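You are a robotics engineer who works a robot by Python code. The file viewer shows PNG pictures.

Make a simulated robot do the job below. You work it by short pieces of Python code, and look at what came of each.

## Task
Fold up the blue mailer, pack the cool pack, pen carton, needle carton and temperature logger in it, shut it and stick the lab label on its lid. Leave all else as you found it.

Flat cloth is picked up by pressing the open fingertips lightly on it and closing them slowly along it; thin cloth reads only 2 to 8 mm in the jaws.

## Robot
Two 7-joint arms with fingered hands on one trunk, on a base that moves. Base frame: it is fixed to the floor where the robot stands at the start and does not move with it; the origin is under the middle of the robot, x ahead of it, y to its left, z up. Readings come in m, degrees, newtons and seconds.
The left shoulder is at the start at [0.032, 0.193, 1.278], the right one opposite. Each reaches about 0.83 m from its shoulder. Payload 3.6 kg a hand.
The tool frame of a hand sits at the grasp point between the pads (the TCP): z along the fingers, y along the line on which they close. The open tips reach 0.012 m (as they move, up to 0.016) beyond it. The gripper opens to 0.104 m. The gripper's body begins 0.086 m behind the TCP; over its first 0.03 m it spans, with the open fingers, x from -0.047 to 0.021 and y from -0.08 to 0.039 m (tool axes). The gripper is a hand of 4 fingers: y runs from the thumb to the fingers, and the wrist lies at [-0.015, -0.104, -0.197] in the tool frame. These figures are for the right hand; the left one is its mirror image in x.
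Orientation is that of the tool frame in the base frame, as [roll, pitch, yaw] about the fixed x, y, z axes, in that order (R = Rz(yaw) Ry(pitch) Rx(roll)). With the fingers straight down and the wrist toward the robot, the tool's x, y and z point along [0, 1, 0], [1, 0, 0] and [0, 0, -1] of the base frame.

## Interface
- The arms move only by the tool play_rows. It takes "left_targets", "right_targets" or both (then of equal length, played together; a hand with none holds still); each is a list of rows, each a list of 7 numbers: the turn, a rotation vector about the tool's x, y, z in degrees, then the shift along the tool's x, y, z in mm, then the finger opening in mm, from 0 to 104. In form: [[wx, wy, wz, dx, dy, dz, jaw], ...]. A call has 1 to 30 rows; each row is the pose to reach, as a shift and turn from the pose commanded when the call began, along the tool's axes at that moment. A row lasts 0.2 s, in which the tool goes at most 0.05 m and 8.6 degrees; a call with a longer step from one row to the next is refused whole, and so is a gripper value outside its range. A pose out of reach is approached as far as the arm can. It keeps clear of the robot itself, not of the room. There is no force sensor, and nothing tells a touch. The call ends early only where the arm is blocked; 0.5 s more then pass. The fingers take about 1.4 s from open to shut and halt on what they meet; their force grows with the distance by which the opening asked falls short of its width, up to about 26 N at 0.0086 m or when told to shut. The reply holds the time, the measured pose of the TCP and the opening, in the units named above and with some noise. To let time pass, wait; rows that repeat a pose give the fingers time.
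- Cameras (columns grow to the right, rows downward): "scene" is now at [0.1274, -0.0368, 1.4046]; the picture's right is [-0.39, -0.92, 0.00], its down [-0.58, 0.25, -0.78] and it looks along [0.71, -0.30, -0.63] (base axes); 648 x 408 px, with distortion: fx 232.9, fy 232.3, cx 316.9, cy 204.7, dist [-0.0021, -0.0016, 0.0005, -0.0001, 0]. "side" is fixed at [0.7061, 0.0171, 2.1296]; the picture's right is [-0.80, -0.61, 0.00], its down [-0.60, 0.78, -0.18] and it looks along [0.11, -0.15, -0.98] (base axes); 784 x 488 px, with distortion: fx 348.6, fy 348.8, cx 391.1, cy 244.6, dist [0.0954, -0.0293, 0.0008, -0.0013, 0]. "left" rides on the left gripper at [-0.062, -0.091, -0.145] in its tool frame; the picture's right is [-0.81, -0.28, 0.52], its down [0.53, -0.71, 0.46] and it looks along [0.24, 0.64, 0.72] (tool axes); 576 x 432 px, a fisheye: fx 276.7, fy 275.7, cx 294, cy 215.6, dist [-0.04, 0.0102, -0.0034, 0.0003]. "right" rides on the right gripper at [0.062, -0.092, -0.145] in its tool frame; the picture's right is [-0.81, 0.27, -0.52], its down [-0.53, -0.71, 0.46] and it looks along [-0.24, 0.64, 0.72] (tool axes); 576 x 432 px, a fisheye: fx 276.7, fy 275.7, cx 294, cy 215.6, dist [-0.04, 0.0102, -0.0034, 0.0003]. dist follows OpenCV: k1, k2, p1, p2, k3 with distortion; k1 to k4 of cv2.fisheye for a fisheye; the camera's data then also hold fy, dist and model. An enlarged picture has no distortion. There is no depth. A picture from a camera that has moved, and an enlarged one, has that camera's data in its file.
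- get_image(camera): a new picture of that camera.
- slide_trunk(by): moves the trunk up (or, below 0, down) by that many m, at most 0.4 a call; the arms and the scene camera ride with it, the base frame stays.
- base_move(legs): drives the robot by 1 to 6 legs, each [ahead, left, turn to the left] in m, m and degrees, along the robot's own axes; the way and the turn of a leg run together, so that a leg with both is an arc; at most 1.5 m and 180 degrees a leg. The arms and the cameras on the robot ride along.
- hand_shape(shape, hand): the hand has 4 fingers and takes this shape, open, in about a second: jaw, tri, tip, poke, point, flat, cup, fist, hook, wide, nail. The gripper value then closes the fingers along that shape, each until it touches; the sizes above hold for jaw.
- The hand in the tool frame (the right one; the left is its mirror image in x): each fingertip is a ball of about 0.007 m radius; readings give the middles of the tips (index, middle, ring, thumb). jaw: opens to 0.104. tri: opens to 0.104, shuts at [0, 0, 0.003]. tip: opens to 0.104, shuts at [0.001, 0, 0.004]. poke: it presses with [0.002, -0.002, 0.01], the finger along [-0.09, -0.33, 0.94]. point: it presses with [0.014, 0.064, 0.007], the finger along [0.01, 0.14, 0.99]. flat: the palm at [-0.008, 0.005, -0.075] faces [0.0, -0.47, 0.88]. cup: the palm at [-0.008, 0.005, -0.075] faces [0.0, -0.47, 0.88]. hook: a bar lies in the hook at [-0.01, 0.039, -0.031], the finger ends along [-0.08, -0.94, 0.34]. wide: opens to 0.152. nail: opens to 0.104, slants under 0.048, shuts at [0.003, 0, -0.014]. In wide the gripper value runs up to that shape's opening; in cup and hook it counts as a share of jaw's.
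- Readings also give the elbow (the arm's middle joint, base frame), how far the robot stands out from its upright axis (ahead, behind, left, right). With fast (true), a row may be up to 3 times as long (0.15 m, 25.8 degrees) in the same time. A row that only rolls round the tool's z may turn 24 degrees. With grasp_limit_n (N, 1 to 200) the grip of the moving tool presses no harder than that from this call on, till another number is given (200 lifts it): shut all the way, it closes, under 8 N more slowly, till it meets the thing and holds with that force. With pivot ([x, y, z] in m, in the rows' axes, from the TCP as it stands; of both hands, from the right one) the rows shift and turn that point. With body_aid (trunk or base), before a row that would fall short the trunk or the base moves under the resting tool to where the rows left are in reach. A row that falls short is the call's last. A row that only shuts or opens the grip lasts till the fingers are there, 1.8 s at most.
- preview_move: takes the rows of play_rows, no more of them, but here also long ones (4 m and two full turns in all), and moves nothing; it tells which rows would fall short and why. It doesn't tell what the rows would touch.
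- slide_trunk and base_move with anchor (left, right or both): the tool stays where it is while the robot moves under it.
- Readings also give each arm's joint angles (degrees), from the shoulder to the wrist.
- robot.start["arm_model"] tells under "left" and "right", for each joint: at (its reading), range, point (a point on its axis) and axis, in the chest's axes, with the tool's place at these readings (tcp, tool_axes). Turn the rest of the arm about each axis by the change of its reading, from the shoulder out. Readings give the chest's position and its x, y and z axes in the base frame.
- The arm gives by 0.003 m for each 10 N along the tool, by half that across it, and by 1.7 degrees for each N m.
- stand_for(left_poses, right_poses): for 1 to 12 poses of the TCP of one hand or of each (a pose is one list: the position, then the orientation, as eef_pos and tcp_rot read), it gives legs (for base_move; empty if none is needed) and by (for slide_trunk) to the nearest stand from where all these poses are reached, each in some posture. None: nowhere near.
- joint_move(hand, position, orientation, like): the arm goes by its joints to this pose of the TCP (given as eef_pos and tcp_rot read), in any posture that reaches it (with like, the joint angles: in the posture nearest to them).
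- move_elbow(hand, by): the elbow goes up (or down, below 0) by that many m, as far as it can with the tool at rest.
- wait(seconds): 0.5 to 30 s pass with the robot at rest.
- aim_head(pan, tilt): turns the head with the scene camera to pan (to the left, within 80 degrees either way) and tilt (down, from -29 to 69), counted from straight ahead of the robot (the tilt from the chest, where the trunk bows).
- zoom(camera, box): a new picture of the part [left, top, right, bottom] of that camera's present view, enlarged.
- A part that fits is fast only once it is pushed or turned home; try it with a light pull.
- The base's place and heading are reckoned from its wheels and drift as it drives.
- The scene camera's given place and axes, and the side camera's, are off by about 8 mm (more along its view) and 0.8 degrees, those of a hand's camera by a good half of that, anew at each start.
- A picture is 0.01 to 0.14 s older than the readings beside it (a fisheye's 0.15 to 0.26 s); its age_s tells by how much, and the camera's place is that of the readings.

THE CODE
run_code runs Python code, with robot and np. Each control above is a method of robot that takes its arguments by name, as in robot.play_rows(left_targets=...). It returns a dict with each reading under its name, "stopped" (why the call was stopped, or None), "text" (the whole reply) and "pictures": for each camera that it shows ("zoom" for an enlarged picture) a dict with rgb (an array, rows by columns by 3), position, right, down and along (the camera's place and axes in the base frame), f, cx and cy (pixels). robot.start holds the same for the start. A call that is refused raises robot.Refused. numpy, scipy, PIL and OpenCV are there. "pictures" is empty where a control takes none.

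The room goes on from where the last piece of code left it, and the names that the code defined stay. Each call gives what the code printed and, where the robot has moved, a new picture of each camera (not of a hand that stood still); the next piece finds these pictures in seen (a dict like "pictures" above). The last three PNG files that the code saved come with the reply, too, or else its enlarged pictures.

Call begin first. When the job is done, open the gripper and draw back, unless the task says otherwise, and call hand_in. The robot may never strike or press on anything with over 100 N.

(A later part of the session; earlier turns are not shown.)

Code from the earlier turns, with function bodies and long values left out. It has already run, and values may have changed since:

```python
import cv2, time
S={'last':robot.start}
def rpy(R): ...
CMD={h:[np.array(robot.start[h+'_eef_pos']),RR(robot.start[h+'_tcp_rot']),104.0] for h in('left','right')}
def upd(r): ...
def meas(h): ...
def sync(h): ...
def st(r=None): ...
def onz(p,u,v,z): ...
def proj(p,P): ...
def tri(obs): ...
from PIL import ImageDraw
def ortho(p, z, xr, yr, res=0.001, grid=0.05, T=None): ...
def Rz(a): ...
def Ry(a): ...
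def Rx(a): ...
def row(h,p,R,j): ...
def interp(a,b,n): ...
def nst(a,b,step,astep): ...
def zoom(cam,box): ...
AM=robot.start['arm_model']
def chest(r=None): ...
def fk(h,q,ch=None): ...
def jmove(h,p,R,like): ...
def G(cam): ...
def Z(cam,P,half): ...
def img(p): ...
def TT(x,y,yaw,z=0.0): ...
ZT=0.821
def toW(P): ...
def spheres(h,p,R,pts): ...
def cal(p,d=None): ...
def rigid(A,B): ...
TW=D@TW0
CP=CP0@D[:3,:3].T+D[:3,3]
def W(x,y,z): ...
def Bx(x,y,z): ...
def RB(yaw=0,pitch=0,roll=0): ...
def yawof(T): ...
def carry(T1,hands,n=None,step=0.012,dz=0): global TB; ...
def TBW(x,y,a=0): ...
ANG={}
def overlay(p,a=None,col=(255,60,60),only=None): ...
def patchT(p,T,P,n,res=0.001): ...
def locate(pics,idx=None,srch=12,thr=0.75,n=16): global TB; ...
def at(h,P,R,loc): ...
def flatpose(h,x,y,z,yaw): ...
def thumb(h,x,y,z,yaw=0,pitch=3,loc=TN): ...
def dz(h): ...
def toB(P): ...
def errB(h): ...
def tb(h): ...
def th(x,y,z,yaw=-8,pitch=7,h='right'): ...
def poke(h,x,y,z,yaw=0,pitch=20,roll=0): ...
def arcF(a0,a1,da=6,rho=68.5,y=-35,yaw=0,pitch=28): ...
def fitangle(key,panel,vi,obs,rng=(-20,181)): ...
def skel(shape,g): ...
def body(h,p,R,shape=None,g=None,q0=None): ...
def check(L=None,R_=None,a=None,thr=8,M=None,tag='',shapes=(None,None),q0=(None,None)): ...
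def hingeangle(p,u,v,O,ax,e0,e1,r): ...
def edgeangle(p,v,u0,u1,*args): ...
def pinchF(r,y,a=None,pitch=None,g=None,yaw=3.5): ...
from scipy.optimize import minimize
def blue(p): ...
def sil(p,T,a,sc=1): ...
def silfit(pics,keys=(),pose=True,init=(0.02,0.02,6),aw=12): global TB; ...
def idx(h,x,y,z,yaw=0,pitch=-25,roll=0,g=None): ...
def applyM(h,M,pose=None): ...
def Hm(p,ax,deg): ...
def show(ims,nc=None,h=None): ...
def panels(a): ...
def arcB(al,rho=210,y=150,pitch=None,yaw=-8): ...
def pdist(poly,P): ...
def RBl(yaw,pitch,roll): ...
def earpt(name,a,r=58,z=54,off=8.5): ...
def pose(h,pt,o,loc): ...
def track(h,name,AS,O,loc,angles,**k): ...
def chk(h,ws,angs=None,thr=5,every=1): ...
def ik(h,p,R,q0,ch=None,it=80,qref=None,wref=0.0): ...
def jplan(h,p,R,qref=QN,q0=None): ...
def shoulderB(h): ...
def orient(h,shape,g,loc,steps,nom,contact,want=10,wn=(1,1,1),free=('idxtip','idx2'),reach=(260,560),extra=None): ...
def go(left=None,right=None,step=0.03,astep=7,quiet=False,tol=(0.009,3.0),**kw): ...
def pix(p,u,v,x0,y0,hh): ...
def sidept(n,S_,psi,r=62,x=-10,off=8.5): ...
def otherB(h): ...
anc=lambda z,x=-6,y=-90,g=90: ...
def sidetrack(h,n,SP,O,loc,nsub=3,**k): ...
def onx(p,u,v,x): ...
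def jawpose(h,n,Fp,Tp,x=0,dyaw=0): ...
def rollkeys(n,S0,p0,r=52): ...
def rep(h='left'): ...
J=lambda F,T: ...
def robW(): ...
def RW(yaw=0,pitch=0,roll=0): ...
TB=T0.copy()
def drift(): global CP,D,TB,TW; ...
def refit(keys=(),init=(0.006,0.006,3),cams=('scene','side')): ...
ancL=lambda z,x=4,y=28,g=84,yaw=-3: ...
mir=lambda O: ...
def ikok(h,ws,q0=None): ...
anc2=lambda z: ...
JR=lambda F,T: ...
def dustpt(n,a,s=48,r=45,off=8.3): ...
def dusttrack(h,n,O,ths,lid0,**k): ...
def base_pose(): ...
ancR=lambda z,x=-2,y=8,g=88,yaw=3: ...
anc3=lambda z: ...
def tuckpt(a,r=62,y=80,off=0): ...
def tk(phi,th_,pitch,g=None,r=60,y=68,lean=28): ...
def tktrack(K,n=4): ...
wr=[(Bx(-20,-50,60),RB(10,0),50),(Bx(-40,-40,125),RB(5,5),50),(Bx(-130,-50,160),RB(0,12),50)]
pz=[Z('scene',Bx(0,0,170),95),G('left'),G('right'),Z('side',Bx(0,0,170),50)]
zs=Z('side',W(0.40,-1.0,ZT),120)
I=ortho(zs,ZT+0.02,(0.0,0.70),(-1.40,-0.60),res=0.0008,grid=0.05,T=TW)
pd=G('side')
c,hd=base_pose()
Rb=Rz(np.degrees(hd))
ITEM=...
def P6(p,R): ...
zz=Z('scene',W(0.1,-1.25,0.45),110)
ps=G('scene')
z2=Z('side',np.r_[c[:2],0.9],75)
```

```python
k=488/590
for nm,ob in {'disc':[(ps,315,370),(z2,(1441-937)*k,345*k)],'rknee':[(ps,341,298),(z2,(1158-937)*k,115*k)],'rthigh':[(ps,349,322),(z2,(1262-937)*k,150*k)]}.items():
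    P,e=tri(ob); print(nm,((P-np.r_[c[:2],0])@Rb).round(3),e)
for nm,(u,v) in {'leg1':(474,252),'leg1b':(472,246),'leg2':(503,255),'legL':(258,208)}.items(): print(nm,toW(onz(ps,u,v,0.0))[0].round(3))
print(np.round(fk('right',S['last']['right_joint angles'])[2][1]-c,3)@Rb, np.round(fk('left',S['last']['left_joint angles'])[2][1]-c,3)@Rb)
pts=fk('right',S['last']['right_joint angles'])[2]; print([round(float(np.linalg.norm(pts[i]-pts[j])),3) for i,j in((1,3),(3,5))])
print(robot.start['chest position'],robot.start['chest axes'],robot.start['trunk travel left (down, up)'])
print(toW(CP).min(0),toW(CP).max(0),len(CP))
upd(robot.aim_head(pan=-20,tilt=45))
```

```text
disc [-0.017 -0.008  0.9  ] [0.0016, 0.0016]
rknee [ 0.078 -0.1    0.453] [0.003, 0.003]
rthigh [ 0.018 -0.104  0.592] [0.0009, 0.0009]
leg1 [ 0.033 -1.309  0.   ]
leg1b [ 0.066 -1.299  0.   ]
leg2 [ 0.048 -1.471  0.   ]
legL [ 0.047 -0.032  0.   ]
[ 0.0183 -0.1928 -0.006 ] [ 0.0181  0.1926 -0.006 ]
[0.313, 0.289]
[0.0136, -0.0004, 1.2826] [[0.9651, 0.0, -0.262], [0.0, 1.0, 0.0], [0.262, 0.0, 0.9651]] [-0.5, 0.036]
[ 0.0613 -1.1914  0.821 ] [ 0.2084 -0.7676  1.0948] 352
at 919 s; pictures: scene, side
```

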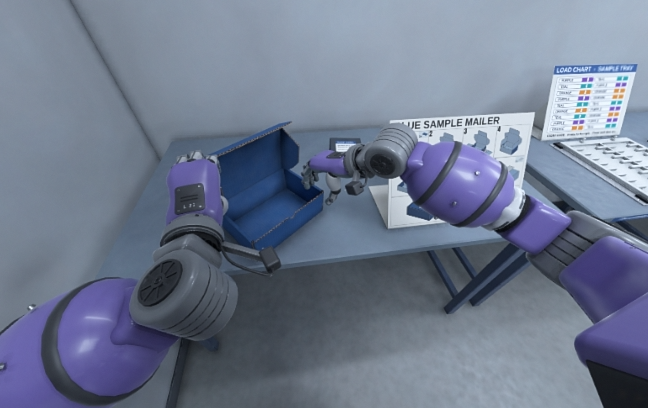

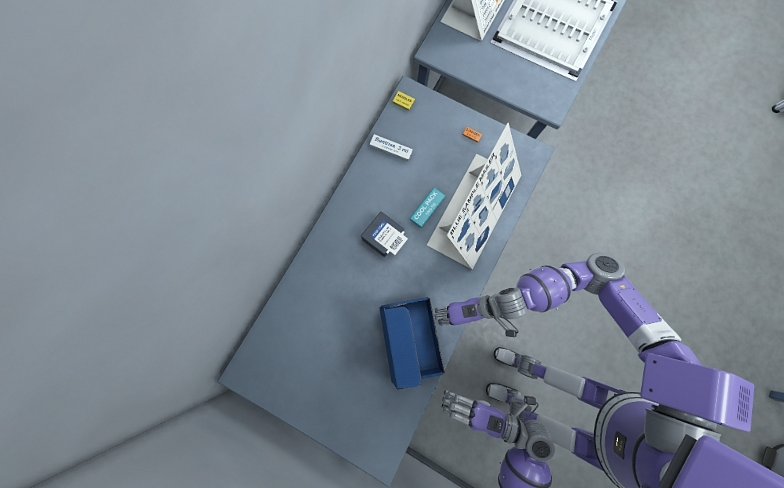

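```python
def boxd(P,cx,cy,yaw,hx,hy,z0,z1):
    Q=(P-[cx,cy,0])@Rz(yaw); d=np.stack([np.abs(Q[:,0])-hx,np.abs(Q[:,1])-hy,np.abs(Q[:,2]-(z0+z1)/2)-(z1-z0)/2],1)
    return np.linalg.norm(np.maximum(d,0),axis=1)+np.minimum(d.max(1),0)
CARDP=[np.array([(0.065,-0.767,0),(0.207,-0.767,0.274),(0.207,-1.187,0.274),(0.065,-1.187,0)])]+[np.array([(0.246,y,0),(0.175,y,0.21),(0.07,y,0)]) for y in(-0.851,-1.104)]
def obst(Pw,r,mailer=True):
    """Pw in W (z above table); returns dict of clearance arrays"""
    D_={'card':np.min([pdist(p*1000,Pw*1000)/1000 for p in CARDP],0)-r-0.002,'plate':boxd(Pw,0.16,-0.977,0,0.097,0.21,0,0.004)-r,
        'disp':boxd(Pw,0.413,-0.72,-9,0.078,0.063,0,0.085)-r,'bwall':0.68-Pw[:,0]-r,'lwall':0.115-Pw[:,1]-r,
        'table':boxd(Pw,0.3315,-0.675,0,0.3315,0.675,-0.06,0)-r,'t2':boxd(Pw,0.33,-2.0,0,0.35,0.58,-0.06,0.02)-r,'t2stuff':boxd(Pw,0.33,-2.0,0,0.33,0.45,0,0.40)-r}
    if mailer:
        c_=toW(TB[:3,3])[0]; yw=yawof(TB)-yawof(TW); o=Rz(yw)@[0.048,0,0]
        D_['mailer']=np.minimum(boxd(Pw,c_[0],c_[1],yw,0.084,0.129,0,0.09),boxd(Pw,c_[0]+o[0],c_[1]+o[1],yw,0.045,0.118,0,0.285))-r
    return D_
def chestW(x,y,hd,t):
    z=1.2826+t; pit=np.interp(t,[-0.3,-0.155,-0.021,0],[42,31.3,19,15.2])
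    return W(x,y,z), TW[:3,:3]@Rz(hd)@Ry(pit)
def wz(P): Q=toW(P).copy(); Q[:,2]-=ZT; return Q
def armclear(h,q,ch=None,g=70,shp='jaw',mailer=True,skip=()):
    p,R,pts,_=fk(h,q,ch); c_,r=spheres(h,p,R,pts); P,rr,nm=skel(shp,g); P=(P*[1 if h=='right' else -1,1,1]*0.001)@R.T+p
    A=np.vstack([P,c_[:9]]); r=np.r_[rr*0.001,r[:9]]; nm=nm+['upper']*4+['fore']*4+['wrist']
    D_=obst(wz(A),r,mailer); fing=np.array([n[:3] in('idx','mid','rin','thb') and n!='ring0' for n in nm]); out={}
    for k,d in D_.items():
        if k in skip: continue
        if k in('table','plate'): d=np.where(fing,1,d)
        out[k]=(float(d.min()),nm[d.argmin()])
    return out
def search(h,p,R,chs,seeds,g=70,mailer=True):
    res=[]; lim=np.array(AM[h]['range'])
    for cs in chs:
        ch=chestW(*cs); sh=fk(h,seeds[0],ch)[2][1]; wr=p+R@[-0.015 if h=='right' else 0.015,-0.104,-0.197]
        if not 0.3<np.linalg.norm(sh-wr)<0.575: continue
        for s in seeds:
            q,e,ea,pts=ik(h,p,R,s,ch=ch,it=40)
            if e>0.001 or ea>0.5: continue
            o=armclear(h,q,ch,g,mailer=mailer); k=min(o,key=lambda k_:o[k_][0]); m=np.minimum(q-lim[:,0],lim[:,1]-q).min()
            if m<8: continue
            res.append((round(o[k][0],3),k,o[k][1],cs,q.round().astype(int).tolist(),wz(pts[3])[0].round(2).tolist()))
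    return sorted(res,key=lambda r:-r[0])
import itertools,time
SEEDS=[[60,30,-30,90,40,-60,10],[90,60,-80,90,60,-50,20],[110,30,-110,70,100,-60,-40],[50,10,-10,80,-20,-60,60],[100,30,-90,70,130,-70,-80]]
x,y,yaw,_,_=ITEM['pack']; t0=time.time()
for h,fl,lean,pit in [('right',0,25,-5),('right',0,35,-5),('right',180,0,0),('right',180,-15,0),('left',180,0,0)]:
    R=RW(yaw+fl,pit)@Ry(lean*(1 if h=='right' else -1)); p=W(x,y,ZT+0.013)
    sy=0.19 if h=='right' else -0.19
    chs=[(cx,cy+sy,hd,t) for cx in(-0.1,-0.2) for cy in((-0.5,-0.62,-0.72) if fl==0 or h=='left' else (-0.9,-1.05,-1.2)) for hd in((-30,0,20) if h=='right' else(-40,-15)) for t in(0,-0.12)]
    res=search(h,p,R,chs,SEEDS); print(h,fl,lean,pit,'wrist',wz(p+R@[-0.015,-0.104,-0.197])[0].round(3),len(res),'%.0fs'%(time.time()-t0))
    for r in res[:3]: print('   ',r)
```

```text
right 0 25 -5 wrist [ 0.219 -0.981  0.194] 82 2s
    (-0.033, 'card', 'fore', (-0.1, -0.31, 20, -0.12), [127, 107, -128, 51, 151, -54, -43], [0.03, -0.79, 0.3])
    (-0.033, 'card', 'fore', (-0.1, -0.43, -30, -0.12), [81, 26, -27, 52, 68, -72, -11], [-0.03, -0.84, 0.18])
    (-0.033, 'card', 'fore', (-0.1, -0.53, -30, -0.12), [70, 25, -28, 78, 59, -73, 9], [-0.06, -0.91, 0.13])
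right 0 35 -5 wrist [ 0.213 -1.009  0.174] 64 3s
    (-0.032, 'card', 'fore', (-0.1, -0.43, 0, -0.12), [28, 59, 12, 75, 94, -64, -4], [-0.05, -0.89, 0.18])
    (-0.032, 'card', 'fore', (-0.1, -0.43, 20, -0.12), [-14, 47, 58, 82, 97, -67, -7], [-0.05, -0.88, 0.18])
    (-0.032, 'card', 'fore', (-0.2, -0.43, 20, -0.12), [10, 59, 38, 62, 96, -66, -9], [-0.04, -0.87, 0.19])
right 180 0 0 wrist [ 0.426 -0.9    0.21 ] 34 4s
    (0.031, 'card', 'ring2', (-0.1, -0.71, 20, 0), [85, 55, -108, 77, 115, -80, -138], [0.24, -1.05, 0.38])
    (0.031, 'card', 'ring2', (-0.1, -0.71, 20, 0), [88, 54, -112, 77, 117, -78, -139], [0.25, -1.04, 0.39])
    (0.031, 'card', 'ring2', (-0.1, -0.71, 20, 0), [82, 55, -102, 77, 112, -82, -137], [0.24, -1.05, 0.37])
right 180 -15 0 wrist [ 0.418 -0.951  0.207] 50 5s
    (0.034, 'card', 'ring2', (-0.1, -0.71, 20, 0), [86, 60, -111, 77, 126, -73, -155], [0.23, -1.07, 0.39])
    (0.034, 'card', 'ring2', (-0.1, -0.8600000000000001, 20, 0), [86, 43, -108, 76, 126, -68, -139], [0.27, -1.14, 0.37])
    (0.034, 'card', 'ring2', (-0.1, -0.8600000000000001, 20, 0), [83, 44, -103, 76, 122, -70, -138], [0.26, -1.14, 0.36])
left 180 0 0 wrist [ 0.426 -0.9    0.21 ] 37 6s
    (0.042, 'card', 'idx2', (-0.1, -0.81, -40, 0), [63, 37, -65, 71, 92, -96, -121], [0.3, -0.68, 0.29])
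    (0.042, 'card', 'idx2', (-0.1, -0.81, -40, 0), [85, 39, -104, 71, 117, -78, -126], [0.34, -0.7, 0.36])
    (0.042, 'card', 'idx2', (-0.1, -0.81, -40, 0), [86, 39, -107, 71, 119, -77, -126], [0.34, -0.7, 0.36])
at 919 s; pictures: none, as the robot has not moved
```

```python
def rel(P):
    c,hd=base_pose(); return ((np.atleast_2d(P)-[c[0],c[1],0])@Rz(np.degrees(hd))).round(3)
for q in ([0,22,0,50,0,-20,0],[-15,25,0,70,0,-30,0],[10,20,-10,40,20,-20,0]):
    p,R,pts,_=fk('left',q); print(q,'tcp',rel(p),'elb',rel(pts[3]),'wr',rel(pts[5]))
print(rel(meas('left')[0]),S['last']['left_joint angles'])
p,R,_=CMD['right']
r=robot.preview_move(right_targets=[row('right',p+[0,0,0.04],R,50),row('right',p+[0,0,0.08],R@Rz(20),50)]); print(r['text']); print([k for k in r if k not in('text','pictures')])
```

```text
[0, 22, 0, 50, 0, -20, 0] tcp [[0.091 0.451 0.51 ]] elb [[-0.048  0.309  0.972]] wr [[0.08  0.387 0.724]]
[-15, 25, 0, 70, 0, -30, 0] tcp [[0.031 0.445 0.55 ]] elb [[-0.115  0.324  1.004]] wr [[0.037 0.378 0.764]]
[10, 20, -10, 40, 20, -20, 0] tcp [[0.129 0.366 0.479]] elb [[0.001 0.295 0.959]] wr [[0.123 0.35  0.702]]
[[0.471 0.016 1.092]] [64.3, 29.0, -71.6, 131.0, -30.4, -88.2, 70.7]
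every row is in reach
right fingertips at the last pose, as now bent (base frame): [[0.572, -0.054, 1.064], [0.58, -0.069, 1.062], [0.588, -0.083, 1.065], [0.518, -0.089, 1.051]]
['stopped', 'every row is in reach', 'right fingertips at the last pose, as now bent (base frame)']
at 919 s; pictures: scene, side
```

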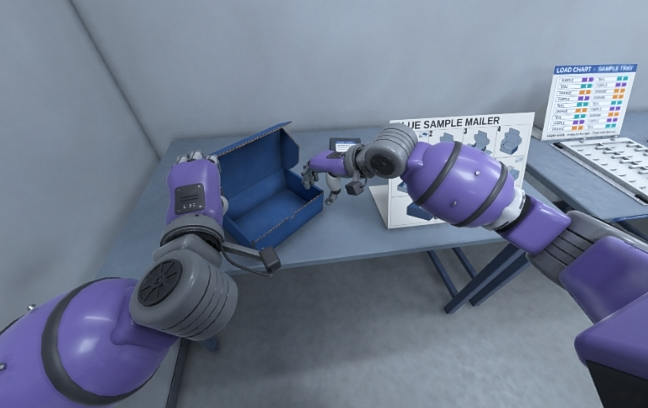

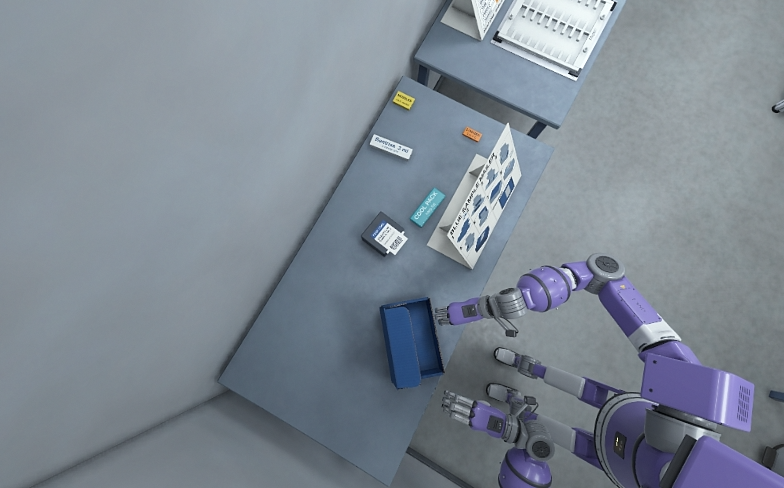

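```python
def bmove(legs,**k):
    r=upd(robot.base_move(legs=[[float(v) for v in l] for l in legs],**k)); sync('left'); sync('right'); print('stopped',r['stopped'],robW()[:2]); return r
def jpath(h,q1,g=50,n=12,verbose=True):
    q0=np.array(S['last'][h+'_joint angles']); worst=(9,)
    for t in np.linspace(0,1,n):
        o=armclear(h,q0+(np.array(q1)-q0)*t,g=g); k=min(o,key=lambda k_:o[k_][0])
        if o[k][0]<worst[0]: worst=(round(o[k][0],3),k,o[k][1],round(t,2))
    if verbose: print('jpath worst',worst)
    return worst[0]
def jgo(h,q1,margin=0.03,g=50):
    assert jpath(h,q1,g)>margin
    p,R,_,_=fk(h,q1); return jmove(h,p,R,q1)
bmove([[-0.2,-0.05,0]])
QPL=[-8,16,0,35,0,-15,0]; p,R,pts,_=fk('left',QPL); print(rel(p),rel(pts[3]),rel(pts[5]))
jgo('left',QPL); st(); print(S['last']['stands out'])
```

```text
stopped None (array([-0.635, -0.565,  1.26 ]), np.float64(11.6))
[[-0.136  0.394  0.482]] [[-0.091  0.279  0.973]] [[-0.076  0.348  0.693]]
jpath worst (0.112, 'mailer', 'idx2', np.float64(0.27))
None [-7.8, 16.6, -1.9, 34.7, 0.6, -14.9, 1.0] [-0.4326, 0.117, 0.4831]
t 925.6 stopped None
  left [-0.4326, 0.117, 0.4831] [-135.0, -14.0, 103.7] gap 0.0404 jaw q [-7.8, 16.6, -1.9, 34.7, 0.6, -14.9, 1.0] elb [-0.3485, 0.0298, 0.9754]
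  right [0.3829, -0.1889, 0.9805] [167.8, 0.0, 138.7] gap 0.0499 jaw q [53.9, 52.2, -37.7, 109.9, 50.8, -55.0, 14.7] elb [0.1358, -0.5425, 1.1]
[0.6, 0.26, 0.432, 0.507]
at 926 s; pictures: scene, right, left, side
```

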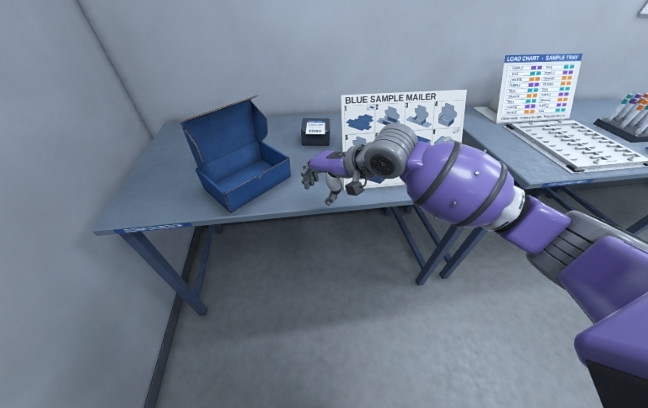

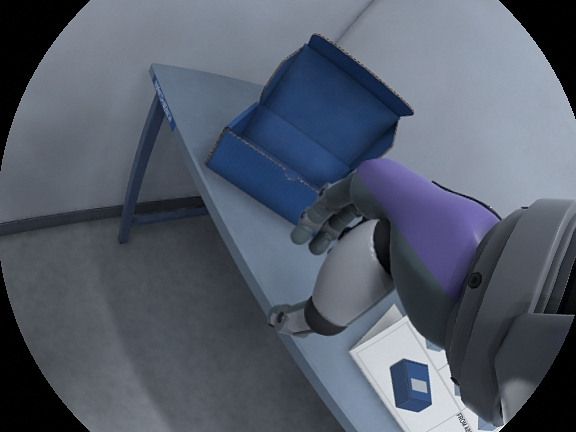

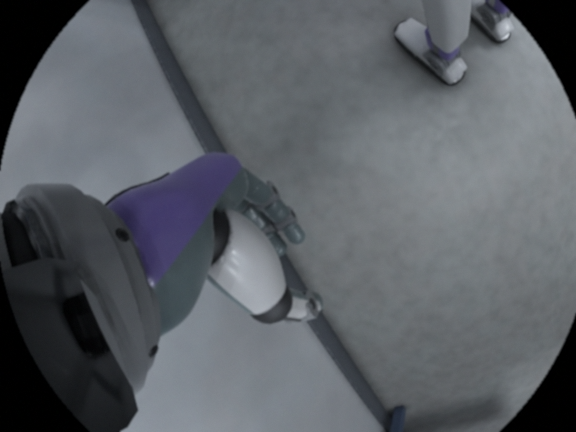

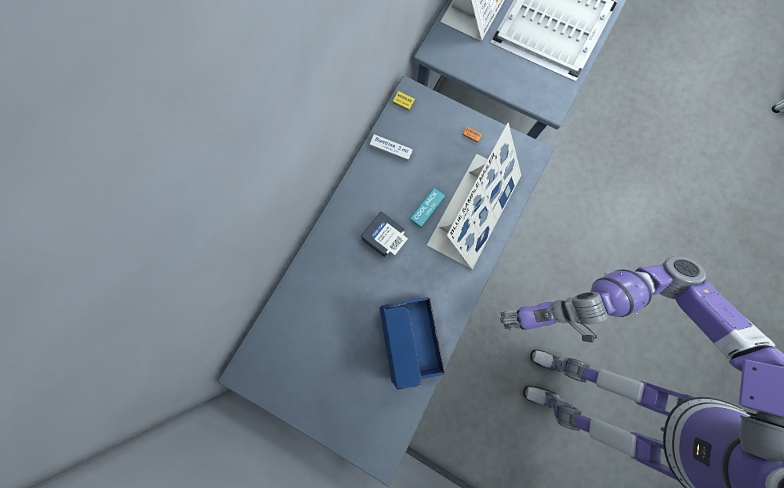

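```python
r=upd(robot.slide_trunk(by=0.05)); sync('left'); sync('right'); print(r['stopped'],robW(),S['last']['trunk travel left (down, up)'])
cz=S['last']['chest position'][2]; cp=np.degrees(np.arcsin(-S['last']['chest axes'][0][2])); print(cz,cp)
def chestW(x,y,hd,t):
    pit=np.interp(t,[-0.3,-0.155,-0.021,0,cz-1.2826],[42,31.3,19,15.2,cp])
    return W(x,y,1.2826+t), TW[:3,:3]@Rz(hd)@Ry(pit)
def simpath(h,ws,q0,ch=None,g=70,mailer=True,verbose=False,start=None):
    q=np.array(q0,float); lim=np.array(AM[h]['range']); worst=(9,); mm=999; cur=start or (ws[0][0],ws[0][1],g); qs=[]
    for i,w in enumerate(ws):
        nx=(w[0],w[1],g)
        for s in interp(cur,nx,max(1,nst(cur,nx,0.03,10))):
            q,e,ea,pts=ik(h,s[0],s[1],q,ch=ch,it=60)
            if e>0.0015 or ea>0.7: 
                if verbose: print('ik fail at',i,q.round())
                return None
            o=armclear(h,q,ch,g,mailer=mailer); o={k:v for k,v in o.items()}; k=min(o,key=lambda k_:o[k_][0]); mm=min(mm,np.minimum(q-lim[:,0],lim[:,1]-q).min())
            if o[k][0]<worst[0]: worst=(round(o[k][0],3),k,o[k][1],i)
        cur=nx; qs.append(q.round().astype(int).tolist())
        if verbose: print(i,qs[-1],'elb',wz(pts[3])[0].round(2),{k:(round(v[0],3),v[1]) for k,v in o.items() if v[0]<0.08})
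    return worst,round(mm),qs
x,y,yaw,_,_=ITEM['pack']
wsP=[(W(x,y,ZT+0.013),RW(yaw+180)),(W(x+0.005,y,ZT+0.06),RW(yaw+178)),(W(x+0.03,y+0.01,ZT+0.18),RW(140)),(W(x+0.03,y+0.03,ZT+0.33),RW(100,5))]
out=[]
for cs in itertools.product((-0.1,-0.16),(-0.7,-0.8,-0.9),(15,30),(cz-1.2826,)):
    for s in ([85,55,-108,77,115,-80,-138],[100,50,-130,77,130,-70,-140]):
        r=simpath('right',wsP,s,chestW(*cs))
        if r: out.append((r[0],r[1],cs,r[2][0],r[2][-1]))
for o in sorted(out,key=lambda o:-min(o[0][0],0.03)*1000-o[1])[:8]: print(o)
```

```text
None (array([-0.671, -0.572,  1.308]), np.float64(11.6), [[0.92, 0.36, -0.15], [-0.37, 0.93, 0.0], [0.14, 0.06, 0.99]]) [-0.529, 0.007]
1.3084 8.824013278645072
((0.031, 'card', 'ring2', 0), 34, (-0.1, -0.8, 15, 0.025800000000000045), [78, 34, -109, 64, 118, -79, -134], [111, 64, -100, 103, 129, -63, -55])
((0.031, 'card', 'ring2', 0), 34, (-0.1, -0.9, 15, 0.025800000000000045), [77, 19, -107, 53, 119, -80, -130], [111, 49, -101, 100, 126, -54, -45])
((0.031, 'card', 'ring2', 0), 33, (-0.16, -0.9, 30, 0.025800000000000045), [76, 33, -106, 50, 124, -80, -135], [112, 67, -101, 97, 125, -59, -48])
((0.031, 'card', 'ring2', 0), 32, (-0.16, -0.8, 30, 0.025800000000000045), [76, 48, -108, 60, 123, -79, -140], [110, 81, -97, 99, 127, -69, -57])
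((0.031, 'card', 'ring2', 0), 31, (-0.1, -0.9, 30, 0.025800000000000045), [77, 41, -108, 72, 120, -70, -123], [113, 72, -100, 113, 119, -56, -37])
((0.031, 'card', 'ring2', 0), 30, (-0.1, -0.7, 30, 0.025800000000000045), [74, 66, -111, 80, 118, -72, -142], [104, 100, -89, 109, 128, -77, -64])
((0.031, 'card', 'ring2', 0), 30, (-0.1, -0.8, 30, 0.025800000000000045), [76, 55, -109, 79, 119, -70, -130], [109, 88, -94, 114, 123, -66, -49])
((0.031, 'card', 'ring2', 0), 28, (-0.1, -0.7, 15, 0.025800000000000045), [77, 45, -110, 66, 116, -80, -144], [111, 76, -98, 100, 131, -74, -66])
at 927 s; pictures: scene, right, left, side
```

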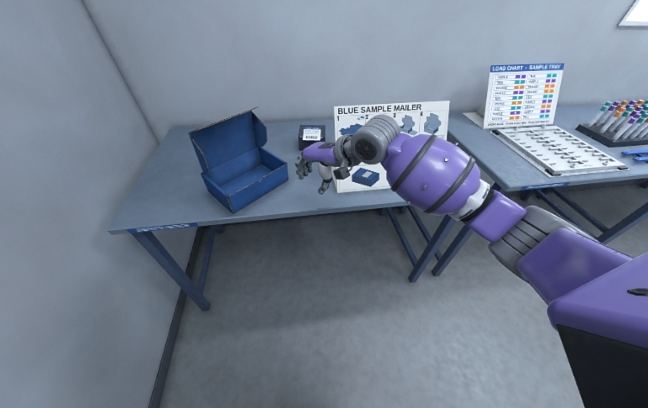

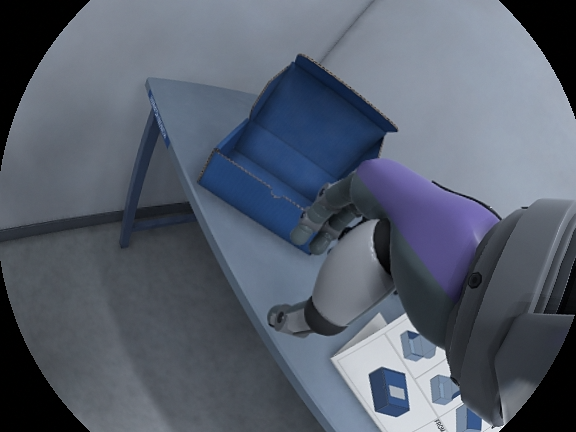

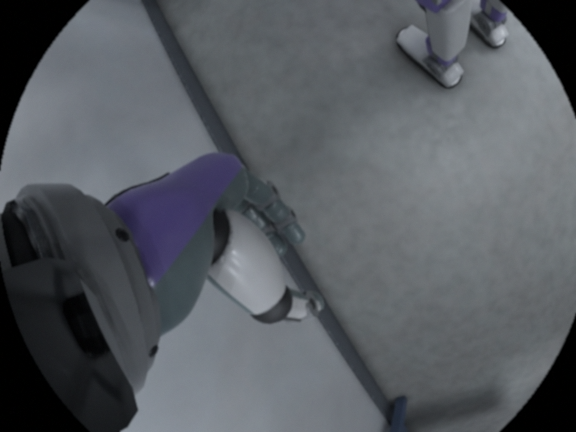

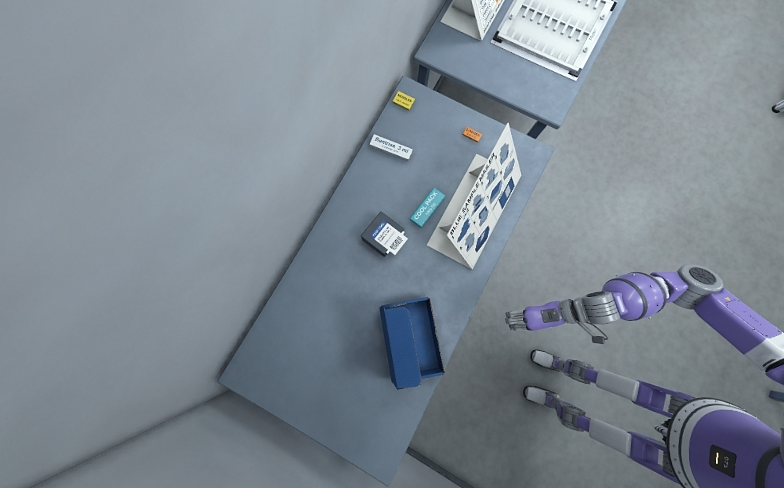

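```python
def legs_to(x,y,hd,off=None):
    """legs (turn, then translate) that bring the chest to W (x,y), heading hd"""
    c,h0=base_pose(); h0=np.degrees(h0); pit=np.degrees(np.arcsin(-S['last']['chest axes'][0][2]))
    off=np.interp(pit,[8.8,15.2,19,31.3],[-0.012,0.0136,0.024,0.06]) if off is None else off
    h1=hd+yawof(TW); o0=c-Rz(h0)@[off,0,0]; o1=W(x,y,c[2])-Rz(h1)@[off,0,0]; d=(o1-o0)@Rz(h1)
    return [[0,0,h1-h0],[d[0],d[1],0]]
def drivecheck(legs,h='right',g=70):
    c,C=chest(); q=S['last'][h+'_joint angles']; worst=(9,); h0=np.degrees(base_pose()[1])
    for l in legs:
        for t in np.linspace(0,1,12):
            ch=(c+Rz(h0)@[l[0]*t,l[1]*t,0],Rz(l[2]*t)@C); o=armclear(h,q,ch,g); k=min(o,key=lambda k_:o[k_][0])
            if o[k][0]<worst[0]: worst=(round(o[k][0],3),k,o[k][1],l,round(t,2))
        c,C=ch; h0+=l[2]
    print('drive worst',worst); return worst[0]
chA=chestW(-0.16,-0.82,30,cz-1.2826)
qH,e,ea,_=ik('right',W(x+0.03,y+0.03,ZT+0.36),RW(100,8),[110,81,-97,99,127,-69,-57],ch=chA); print(qH.round(),e)
jgo('right',qH)
L=legs_to(-0.16,-0.82,30); print(np.round(L,3)); assert drivecheck(L)>0.04
bmove([L[0],[L[1][0]*0.7,L[1][1]*0.7,0]])
upd(robot.aim_head(pan=-25,tilt=45)); st()
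```

```text
[112.  79. -95.  98. 129. -69. -55.] 4.711642190867249e-06
jpath worst (0.228, 'card', 'ringtip', np.float64(0.0))
None [111.7, 78.9, -94.6, 98.0, 129.3, -69.2, -55.1] [0.3025, -0.3386, 1.1801]
[[ 0.     0.    18.401]
 [ 0.319 -0.466  0.   ]]
drive worst (0.069, 'card', 'thbtip', [np.float64(0.3187118395055535), np.float64(-0.4655139886630849), 0], np.float64(0.73))
stopped None (array([-0.316, -0.74 ,  1.308]), np.float64(30.3))
t 935.4 stopped None
  left [-0.1482, -0.0803, 0.5327] [-135.0, -14.2, 122.5] gap 0.0404 jaw q [-15.6, 16.7, -1.6, 37.3, 1.3, -19.5, -0.2] elb [-0.0577, -0.1544, 1.0227]
  right [0.6938, -0.2763, 1.1788] [172.0, 0.0, -160.0] gap 0.0499 jaw q [111.6, 78.8, -94.6, 98.0, 129.2, -69.2, -55.0] elb [0.582, -0.6242, 1.3229]
at 935 s; pictures: scene, right, left, side
```

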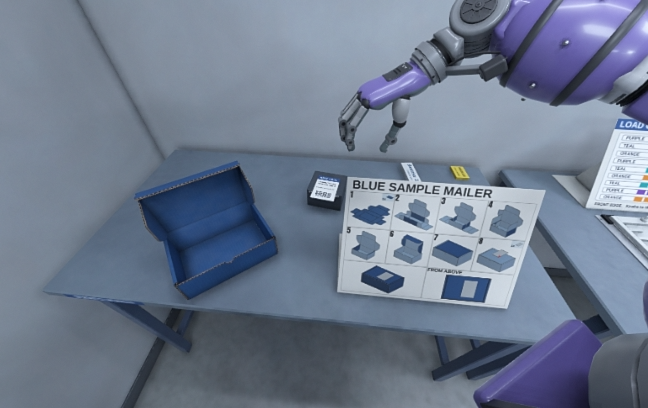

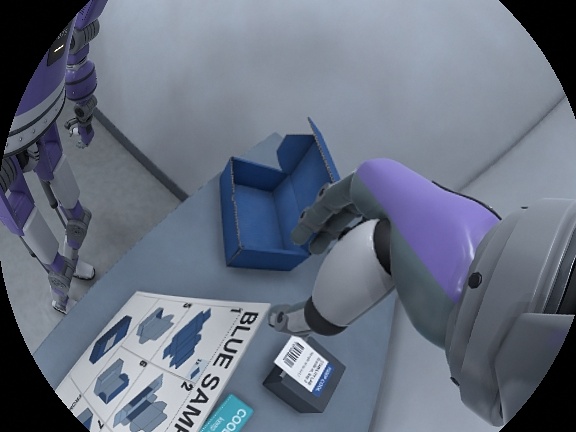

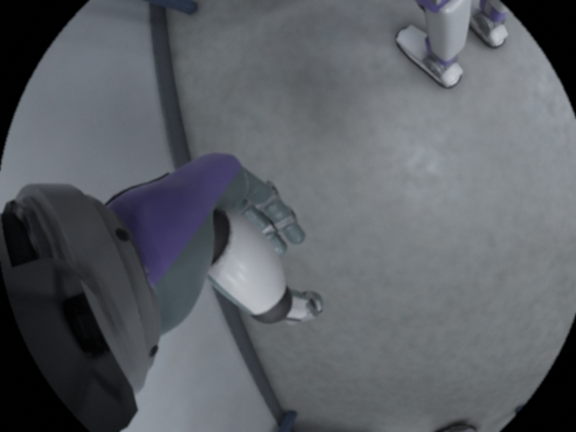

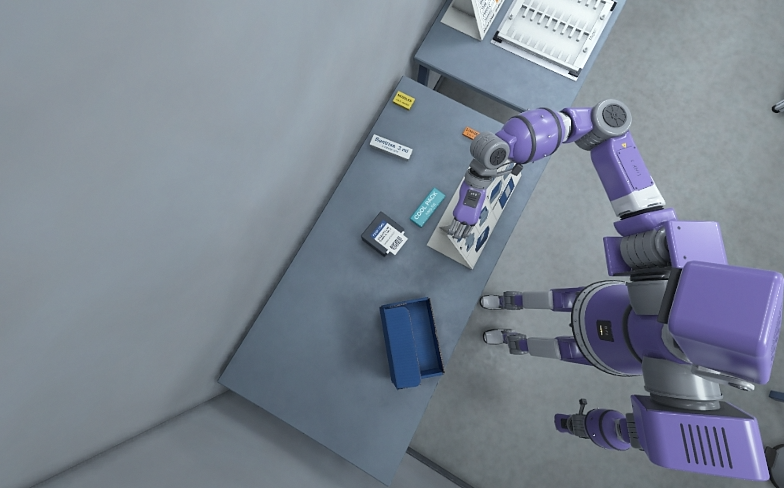

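```python
L=legs_to(-0.16,-0.82,30); assert drivecheck(L[1:])>0.04
bmove(L[1:]); upd(robot.aim_head(pan=5,tilt=52))
def relocate(cams=('scene',),keys=()):
    silfit([Z('scene',Bx(0,0,130),130) if c_=='scene' else G(c_) for c_ in cams],keys=keys,init=(0.008,0.008,1.5),aw=3); drift()
relocate(('scene','right'))
pr=G('right')
def drawitem(I,p,name,h=0.02,col=(255,0,0)):
    x,y,yaw,L_,w_=ITEM[name]; d=ImageDraw.Draw(I)
    for z in(0,h):
        P=[W(*(np.array([x,y])+(Rz(yaw)@[a*w_/2000,b*L_/2000,0])[:2]),ZT+z) for a,b in((1,1),(1,-1),(-1,-1),(-1,1),(1,1))]
        P=np.concatenate([np.linspace(P[i],P[i+1],12) for i in range(4)])
        for u,v in proj(p,P): d.ellipse([u-0.8,v-0.8,u+0.8,v+0.8],fill=col)
    return I
z1=Z('right',W(0.32,-0.90,ZT),75)
show([overlay(G('scene')),drawitem(img(z1),z1,'pack')],2,640)
```

```text
drive worst (0.067, 'card', 'thbtip', [np.float64(0.09533838476083975), np.float64(-0.14749609296315463), 0], np.float64(0.0))
stopped None (array([-0.16 , -0.819,  1.308]), np.float64(30.3))
silfit W [ 0.1529 -0.4312] yaw 38.4 {}
silfit W [ 0.1578 -0.4367] yaw 39.9 {}
drift at box [-0.0056  0.0047] -1.45 deg
at 939 s; pictures: scene, right, left, side, v087.png
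```

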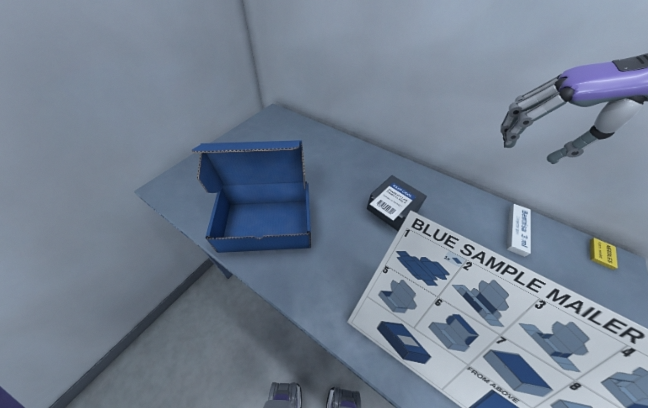

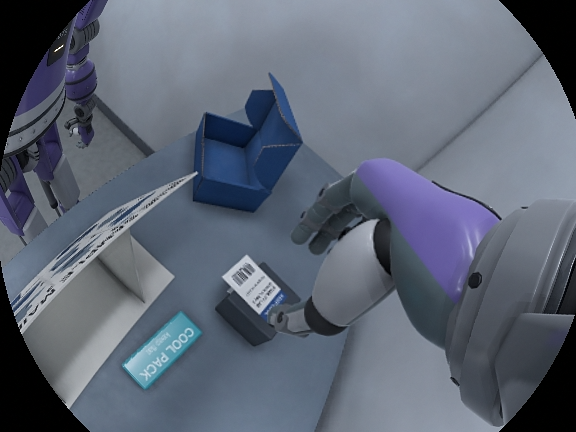

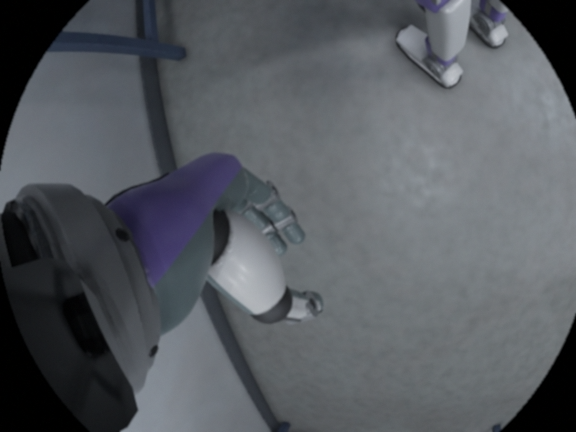

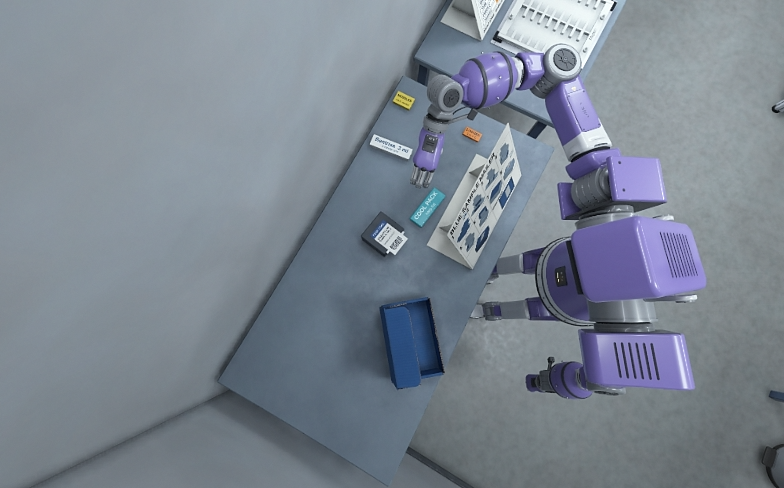

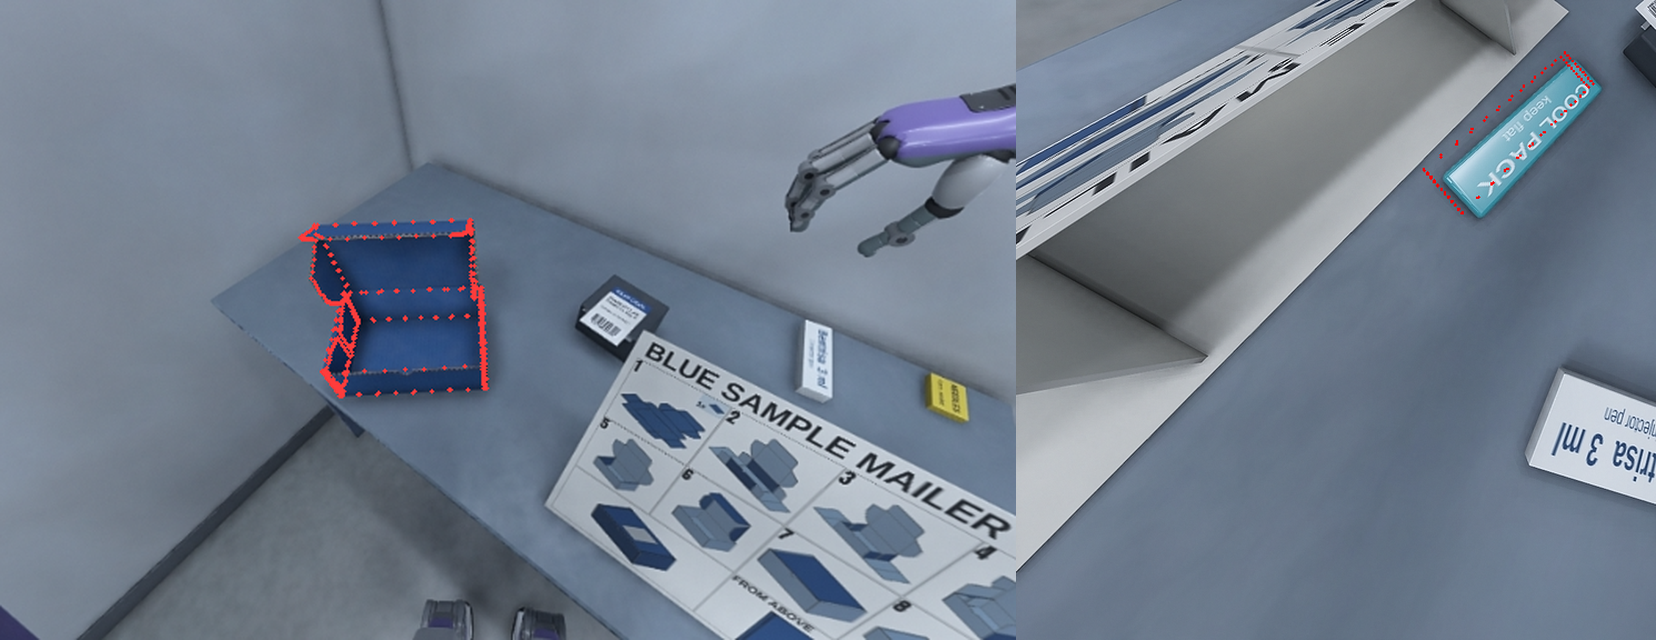

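```python
from scipy import ndimage as ndi
IH={'pack':0.018,'pen':0.025,'needles':0.022,'logger':0.015}
def colmask(p,name):
    im=p['rgb'].astype(np.float32); R_,G_,B_=im[...,0],im[...,1],im[...,2]; s=im.sum(2)+10
    if name=='pack': m=((G_-R_)/s>0.085)&((B_-G_)/s<0.06)
    elif name=='needles': m=((G_-B_)/s>0.10)&((R_-G_)/s<0.07)
    elif name=='logger': m=((R_-G_)/s>0.07)&((R_-B_)/s>0.12)
    else: m=None
    return m
def corners(name,T,h=None,dims=None):
    L_,w_=dims or ITEM[name][3:]; h=IH[name] if h is None else h
    P=np.array([(a*w_/2000,b*L_/2000,z) for z in(0,h) for a,b in((1,1),(1,-1),(-1,-1),(-1,1))])
    return P@T[:3,:3].T+T[:3,3]+[0,0,ZT]
def itemT(name): x,y,yaw=ITEM[name][:3]; return TW@TT(x,y,yaw)
def hull(p,P):
    if p.get('model')=='fisheye': P=np.concatenate([np.linspace(P[i],P[j],5) for i,j in((0,1),(1,2),(2,3),(3,0),(4,5),(5,6),(6,7),(7,4))])
    m=np.zeros(p['rgb'].shape[:2],np.uint8); cv2.fillConvexPoly(m,cv2.convexHull(np.round(proj(p,P)*16).astype(np.int32)),1,shift=4); return m>0
def itemmask(p,name,T):
    roi=hull(p,corners(name,T,dims=(ITEM[name][3]+60,ITEM[name][4]+60))); m=colmask(p,name)
    if m is None:
        im=p['rgb'].astype(np.float32); g=im[...,0]; bg=np.percentile(g[roi],25); m=g>bg*1.22+4
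    m=m&roi; lab,n=ndi.label(ndi.binary_opening(m)); 
    if n==0: return m
    sz=ndi.sum(m,lab,range(1,n+1)); m=np.isin(lab,1+np.where(sz>0.08*sz.max())[0])
    o=np.zeros(m.shape,np.uint8); cv2.fillConvexPoly(o,cv2.convexHull(np.argwhere(m)[:,::-1].astype(np.int32)),1); return o>0
def itemfit(name,pics,T=None,fith=False):
    T=itemT(name) if T is None else T; ms=[itemmask(p,name,T) for p in pics]
    def f(x): 
        P=corners(name,T@TT(*x[:3]),IH[name]+(x[3] if fith else 0)); return sum((hull(p,P)^m).sum()/m.sum() for p,m in zip(pics,ms))*1000
    st_=np.array([0.008,0.008,3]+([0.005] if fith else [])); x=np.zeros(len(st_))
    for sc in(1,0.3): r=minimize(f,x,method='Nelder-Mead',options=dict(initial_simplex=np.vstack([x,x+np.diag(st_*sc)]),xatol=1e-4,fatol=0.3)); x=r.x
    T1=T@TT(*x[:3]); print(name,'W',toW(T1[:3,3])[0,:2].round(4),'yaw %.1f'%(yawof(T1)-yawof(TW)),'h %.4f'%(IH[name]+(x[3] if fith else 0)),'res %.0f'%(r.fun/len(pics)))
    return T1
def drawit(p,name,T,I=None):
    I=I or img(p); d=ImageDraw.Draw(I); P=corners(name,T)
    for i,j in((0,1),(1,2),(2,3),(3,0),(4,5),(5,6),(6,7),(7,4),(0,4),(1,5),(2,6),(3,7)):
        for u,v in proj(p,np.linspace(P[i],P[j],14 if j-i!=4 else 3)): d.ellipse([u-0.7,v-0.7,u+0.7,v+0.7],fill=(255,0,0))
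    return I
IT={}; ims=[]
for n_ in ITEM:
    p=Z('side',itemT(n_)[:3,3]+[0,0,ZT],32); IT[n_]=itemfit(n_,[p],fith=True); ims.append(drawit(p,n_,IT[n_]))
for n_ in('pen','needles'):
    p=Z('scene',itemT(n_)[:3,3]+[0,0,ZT],40); T_=itemfit(n_,[p],fith=True); ims.append(drawit(p,n_,T_))
pr=G('right'); T_=itemfit('pack',[pr,z1],fith=True); ims.append(drawit(z1,'pack',T_))
show(ims,3,380)
```

```text
pack W [ 0.3209 -0.9011] yaw -9.3 h 0.0221 res 31
pen W [ 0.5618 -1.0548] yaw 94.4 h 0.0432 res 191
needles W [ 0.6137 -1.2526] yaw 90.9 h 0.0080 res 13
logger W [ 0.304  -1.2548] yaw 88.7 h 0.0039 res 30
pen W [ 0.5257 -1.0339] yaw 106.1 h 0.0530 res 224
needles W [ 0.6385 -1.2359] yaw 91.9 h 0.0096 res 37
pack W [ 0.336  -0.8954] yaw -8.5 h 0.0163 res 48
at 939 s; pictures: v088.png
```

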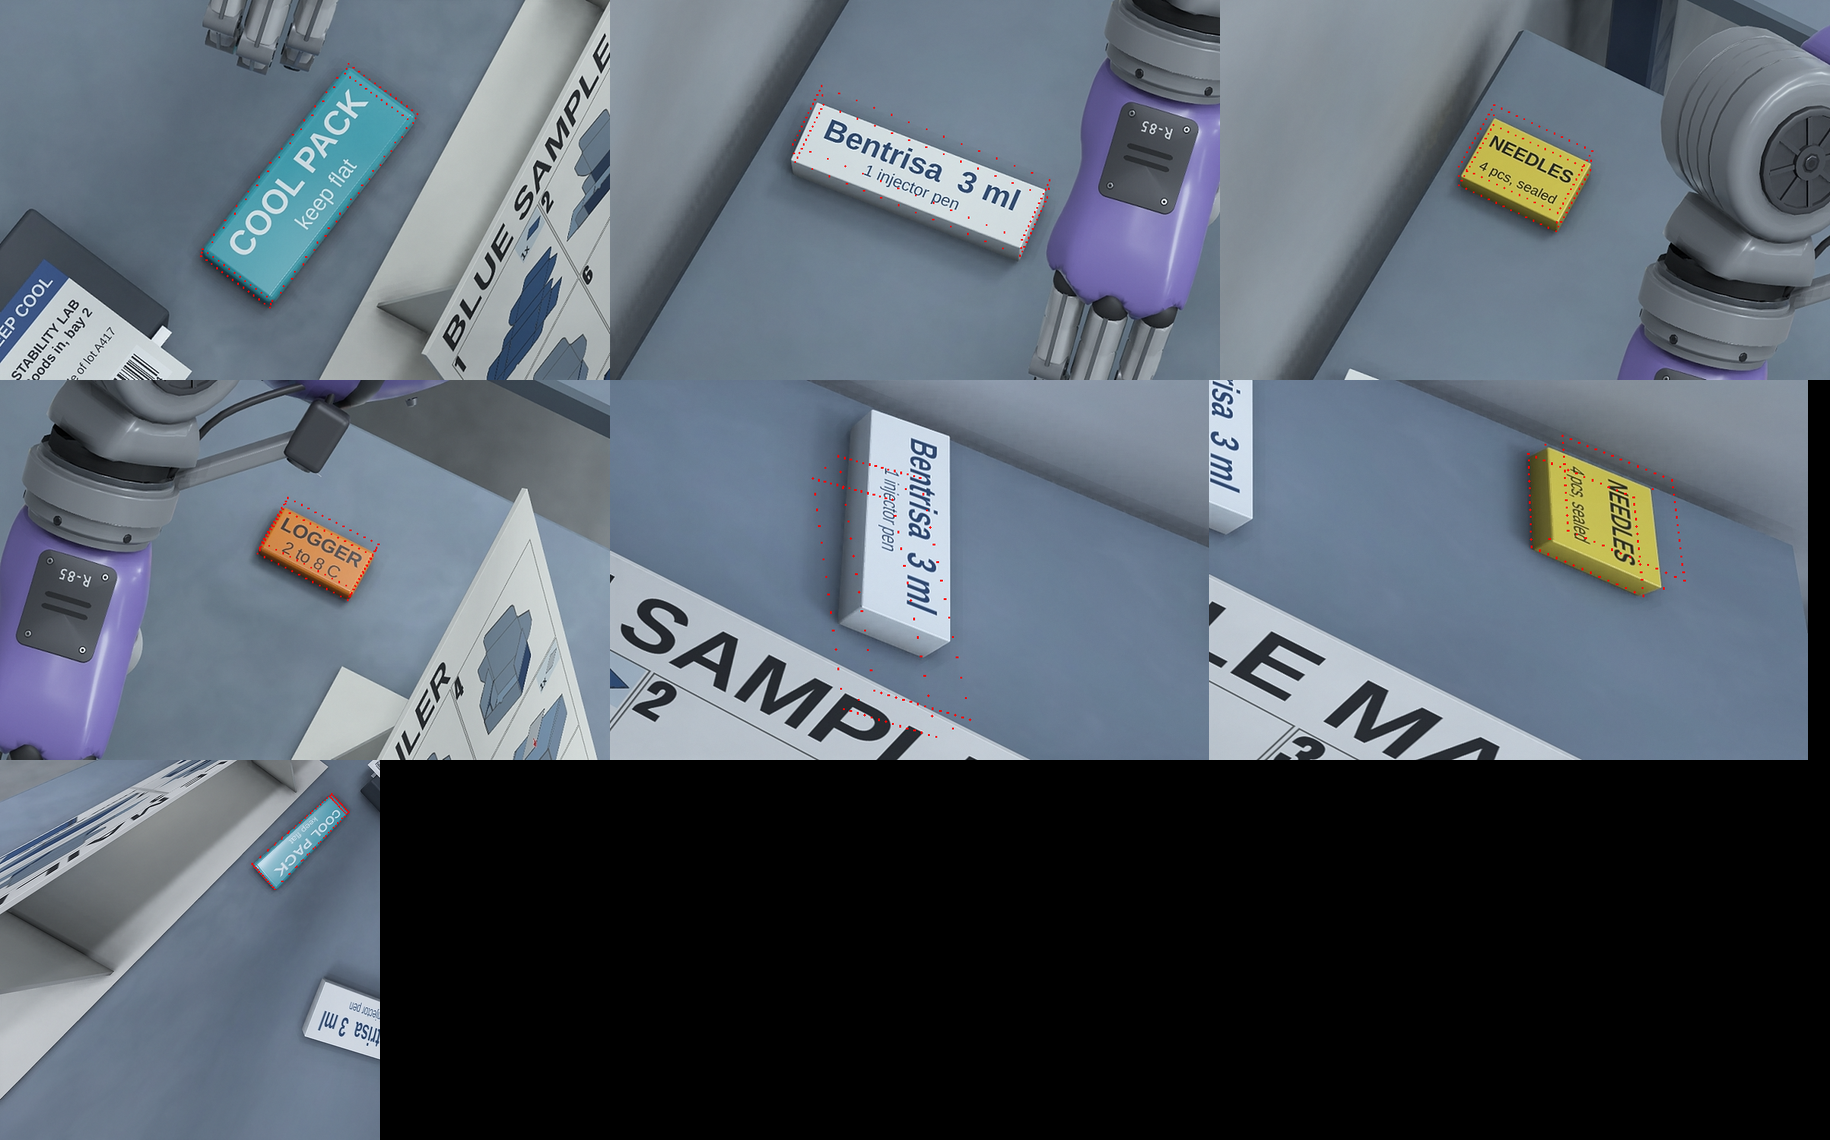

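```python
pa=Z('scene',W(0.58,-1.04,ZT+0.01),30); pb=Z('scene',W(0.63,-1.24,ZT+0.01),20); pc=Z('side',W(0.304,-1.25,ZT),14)
u,v=proj(G('right'),W(0.336,-0.895,ZT))[0]; pe=cal(zoom('right',[u-45,v-45,u+45,v+45]))
ims=[img(p) for p in(pa,pb,pc,pe)]; print([i.size for i in ims])
show(ims,2,580)
```

```text
[(648, 411), (648, 411), (784, 488), (576, 576)]
at 939 s; pictures: v089.png
```

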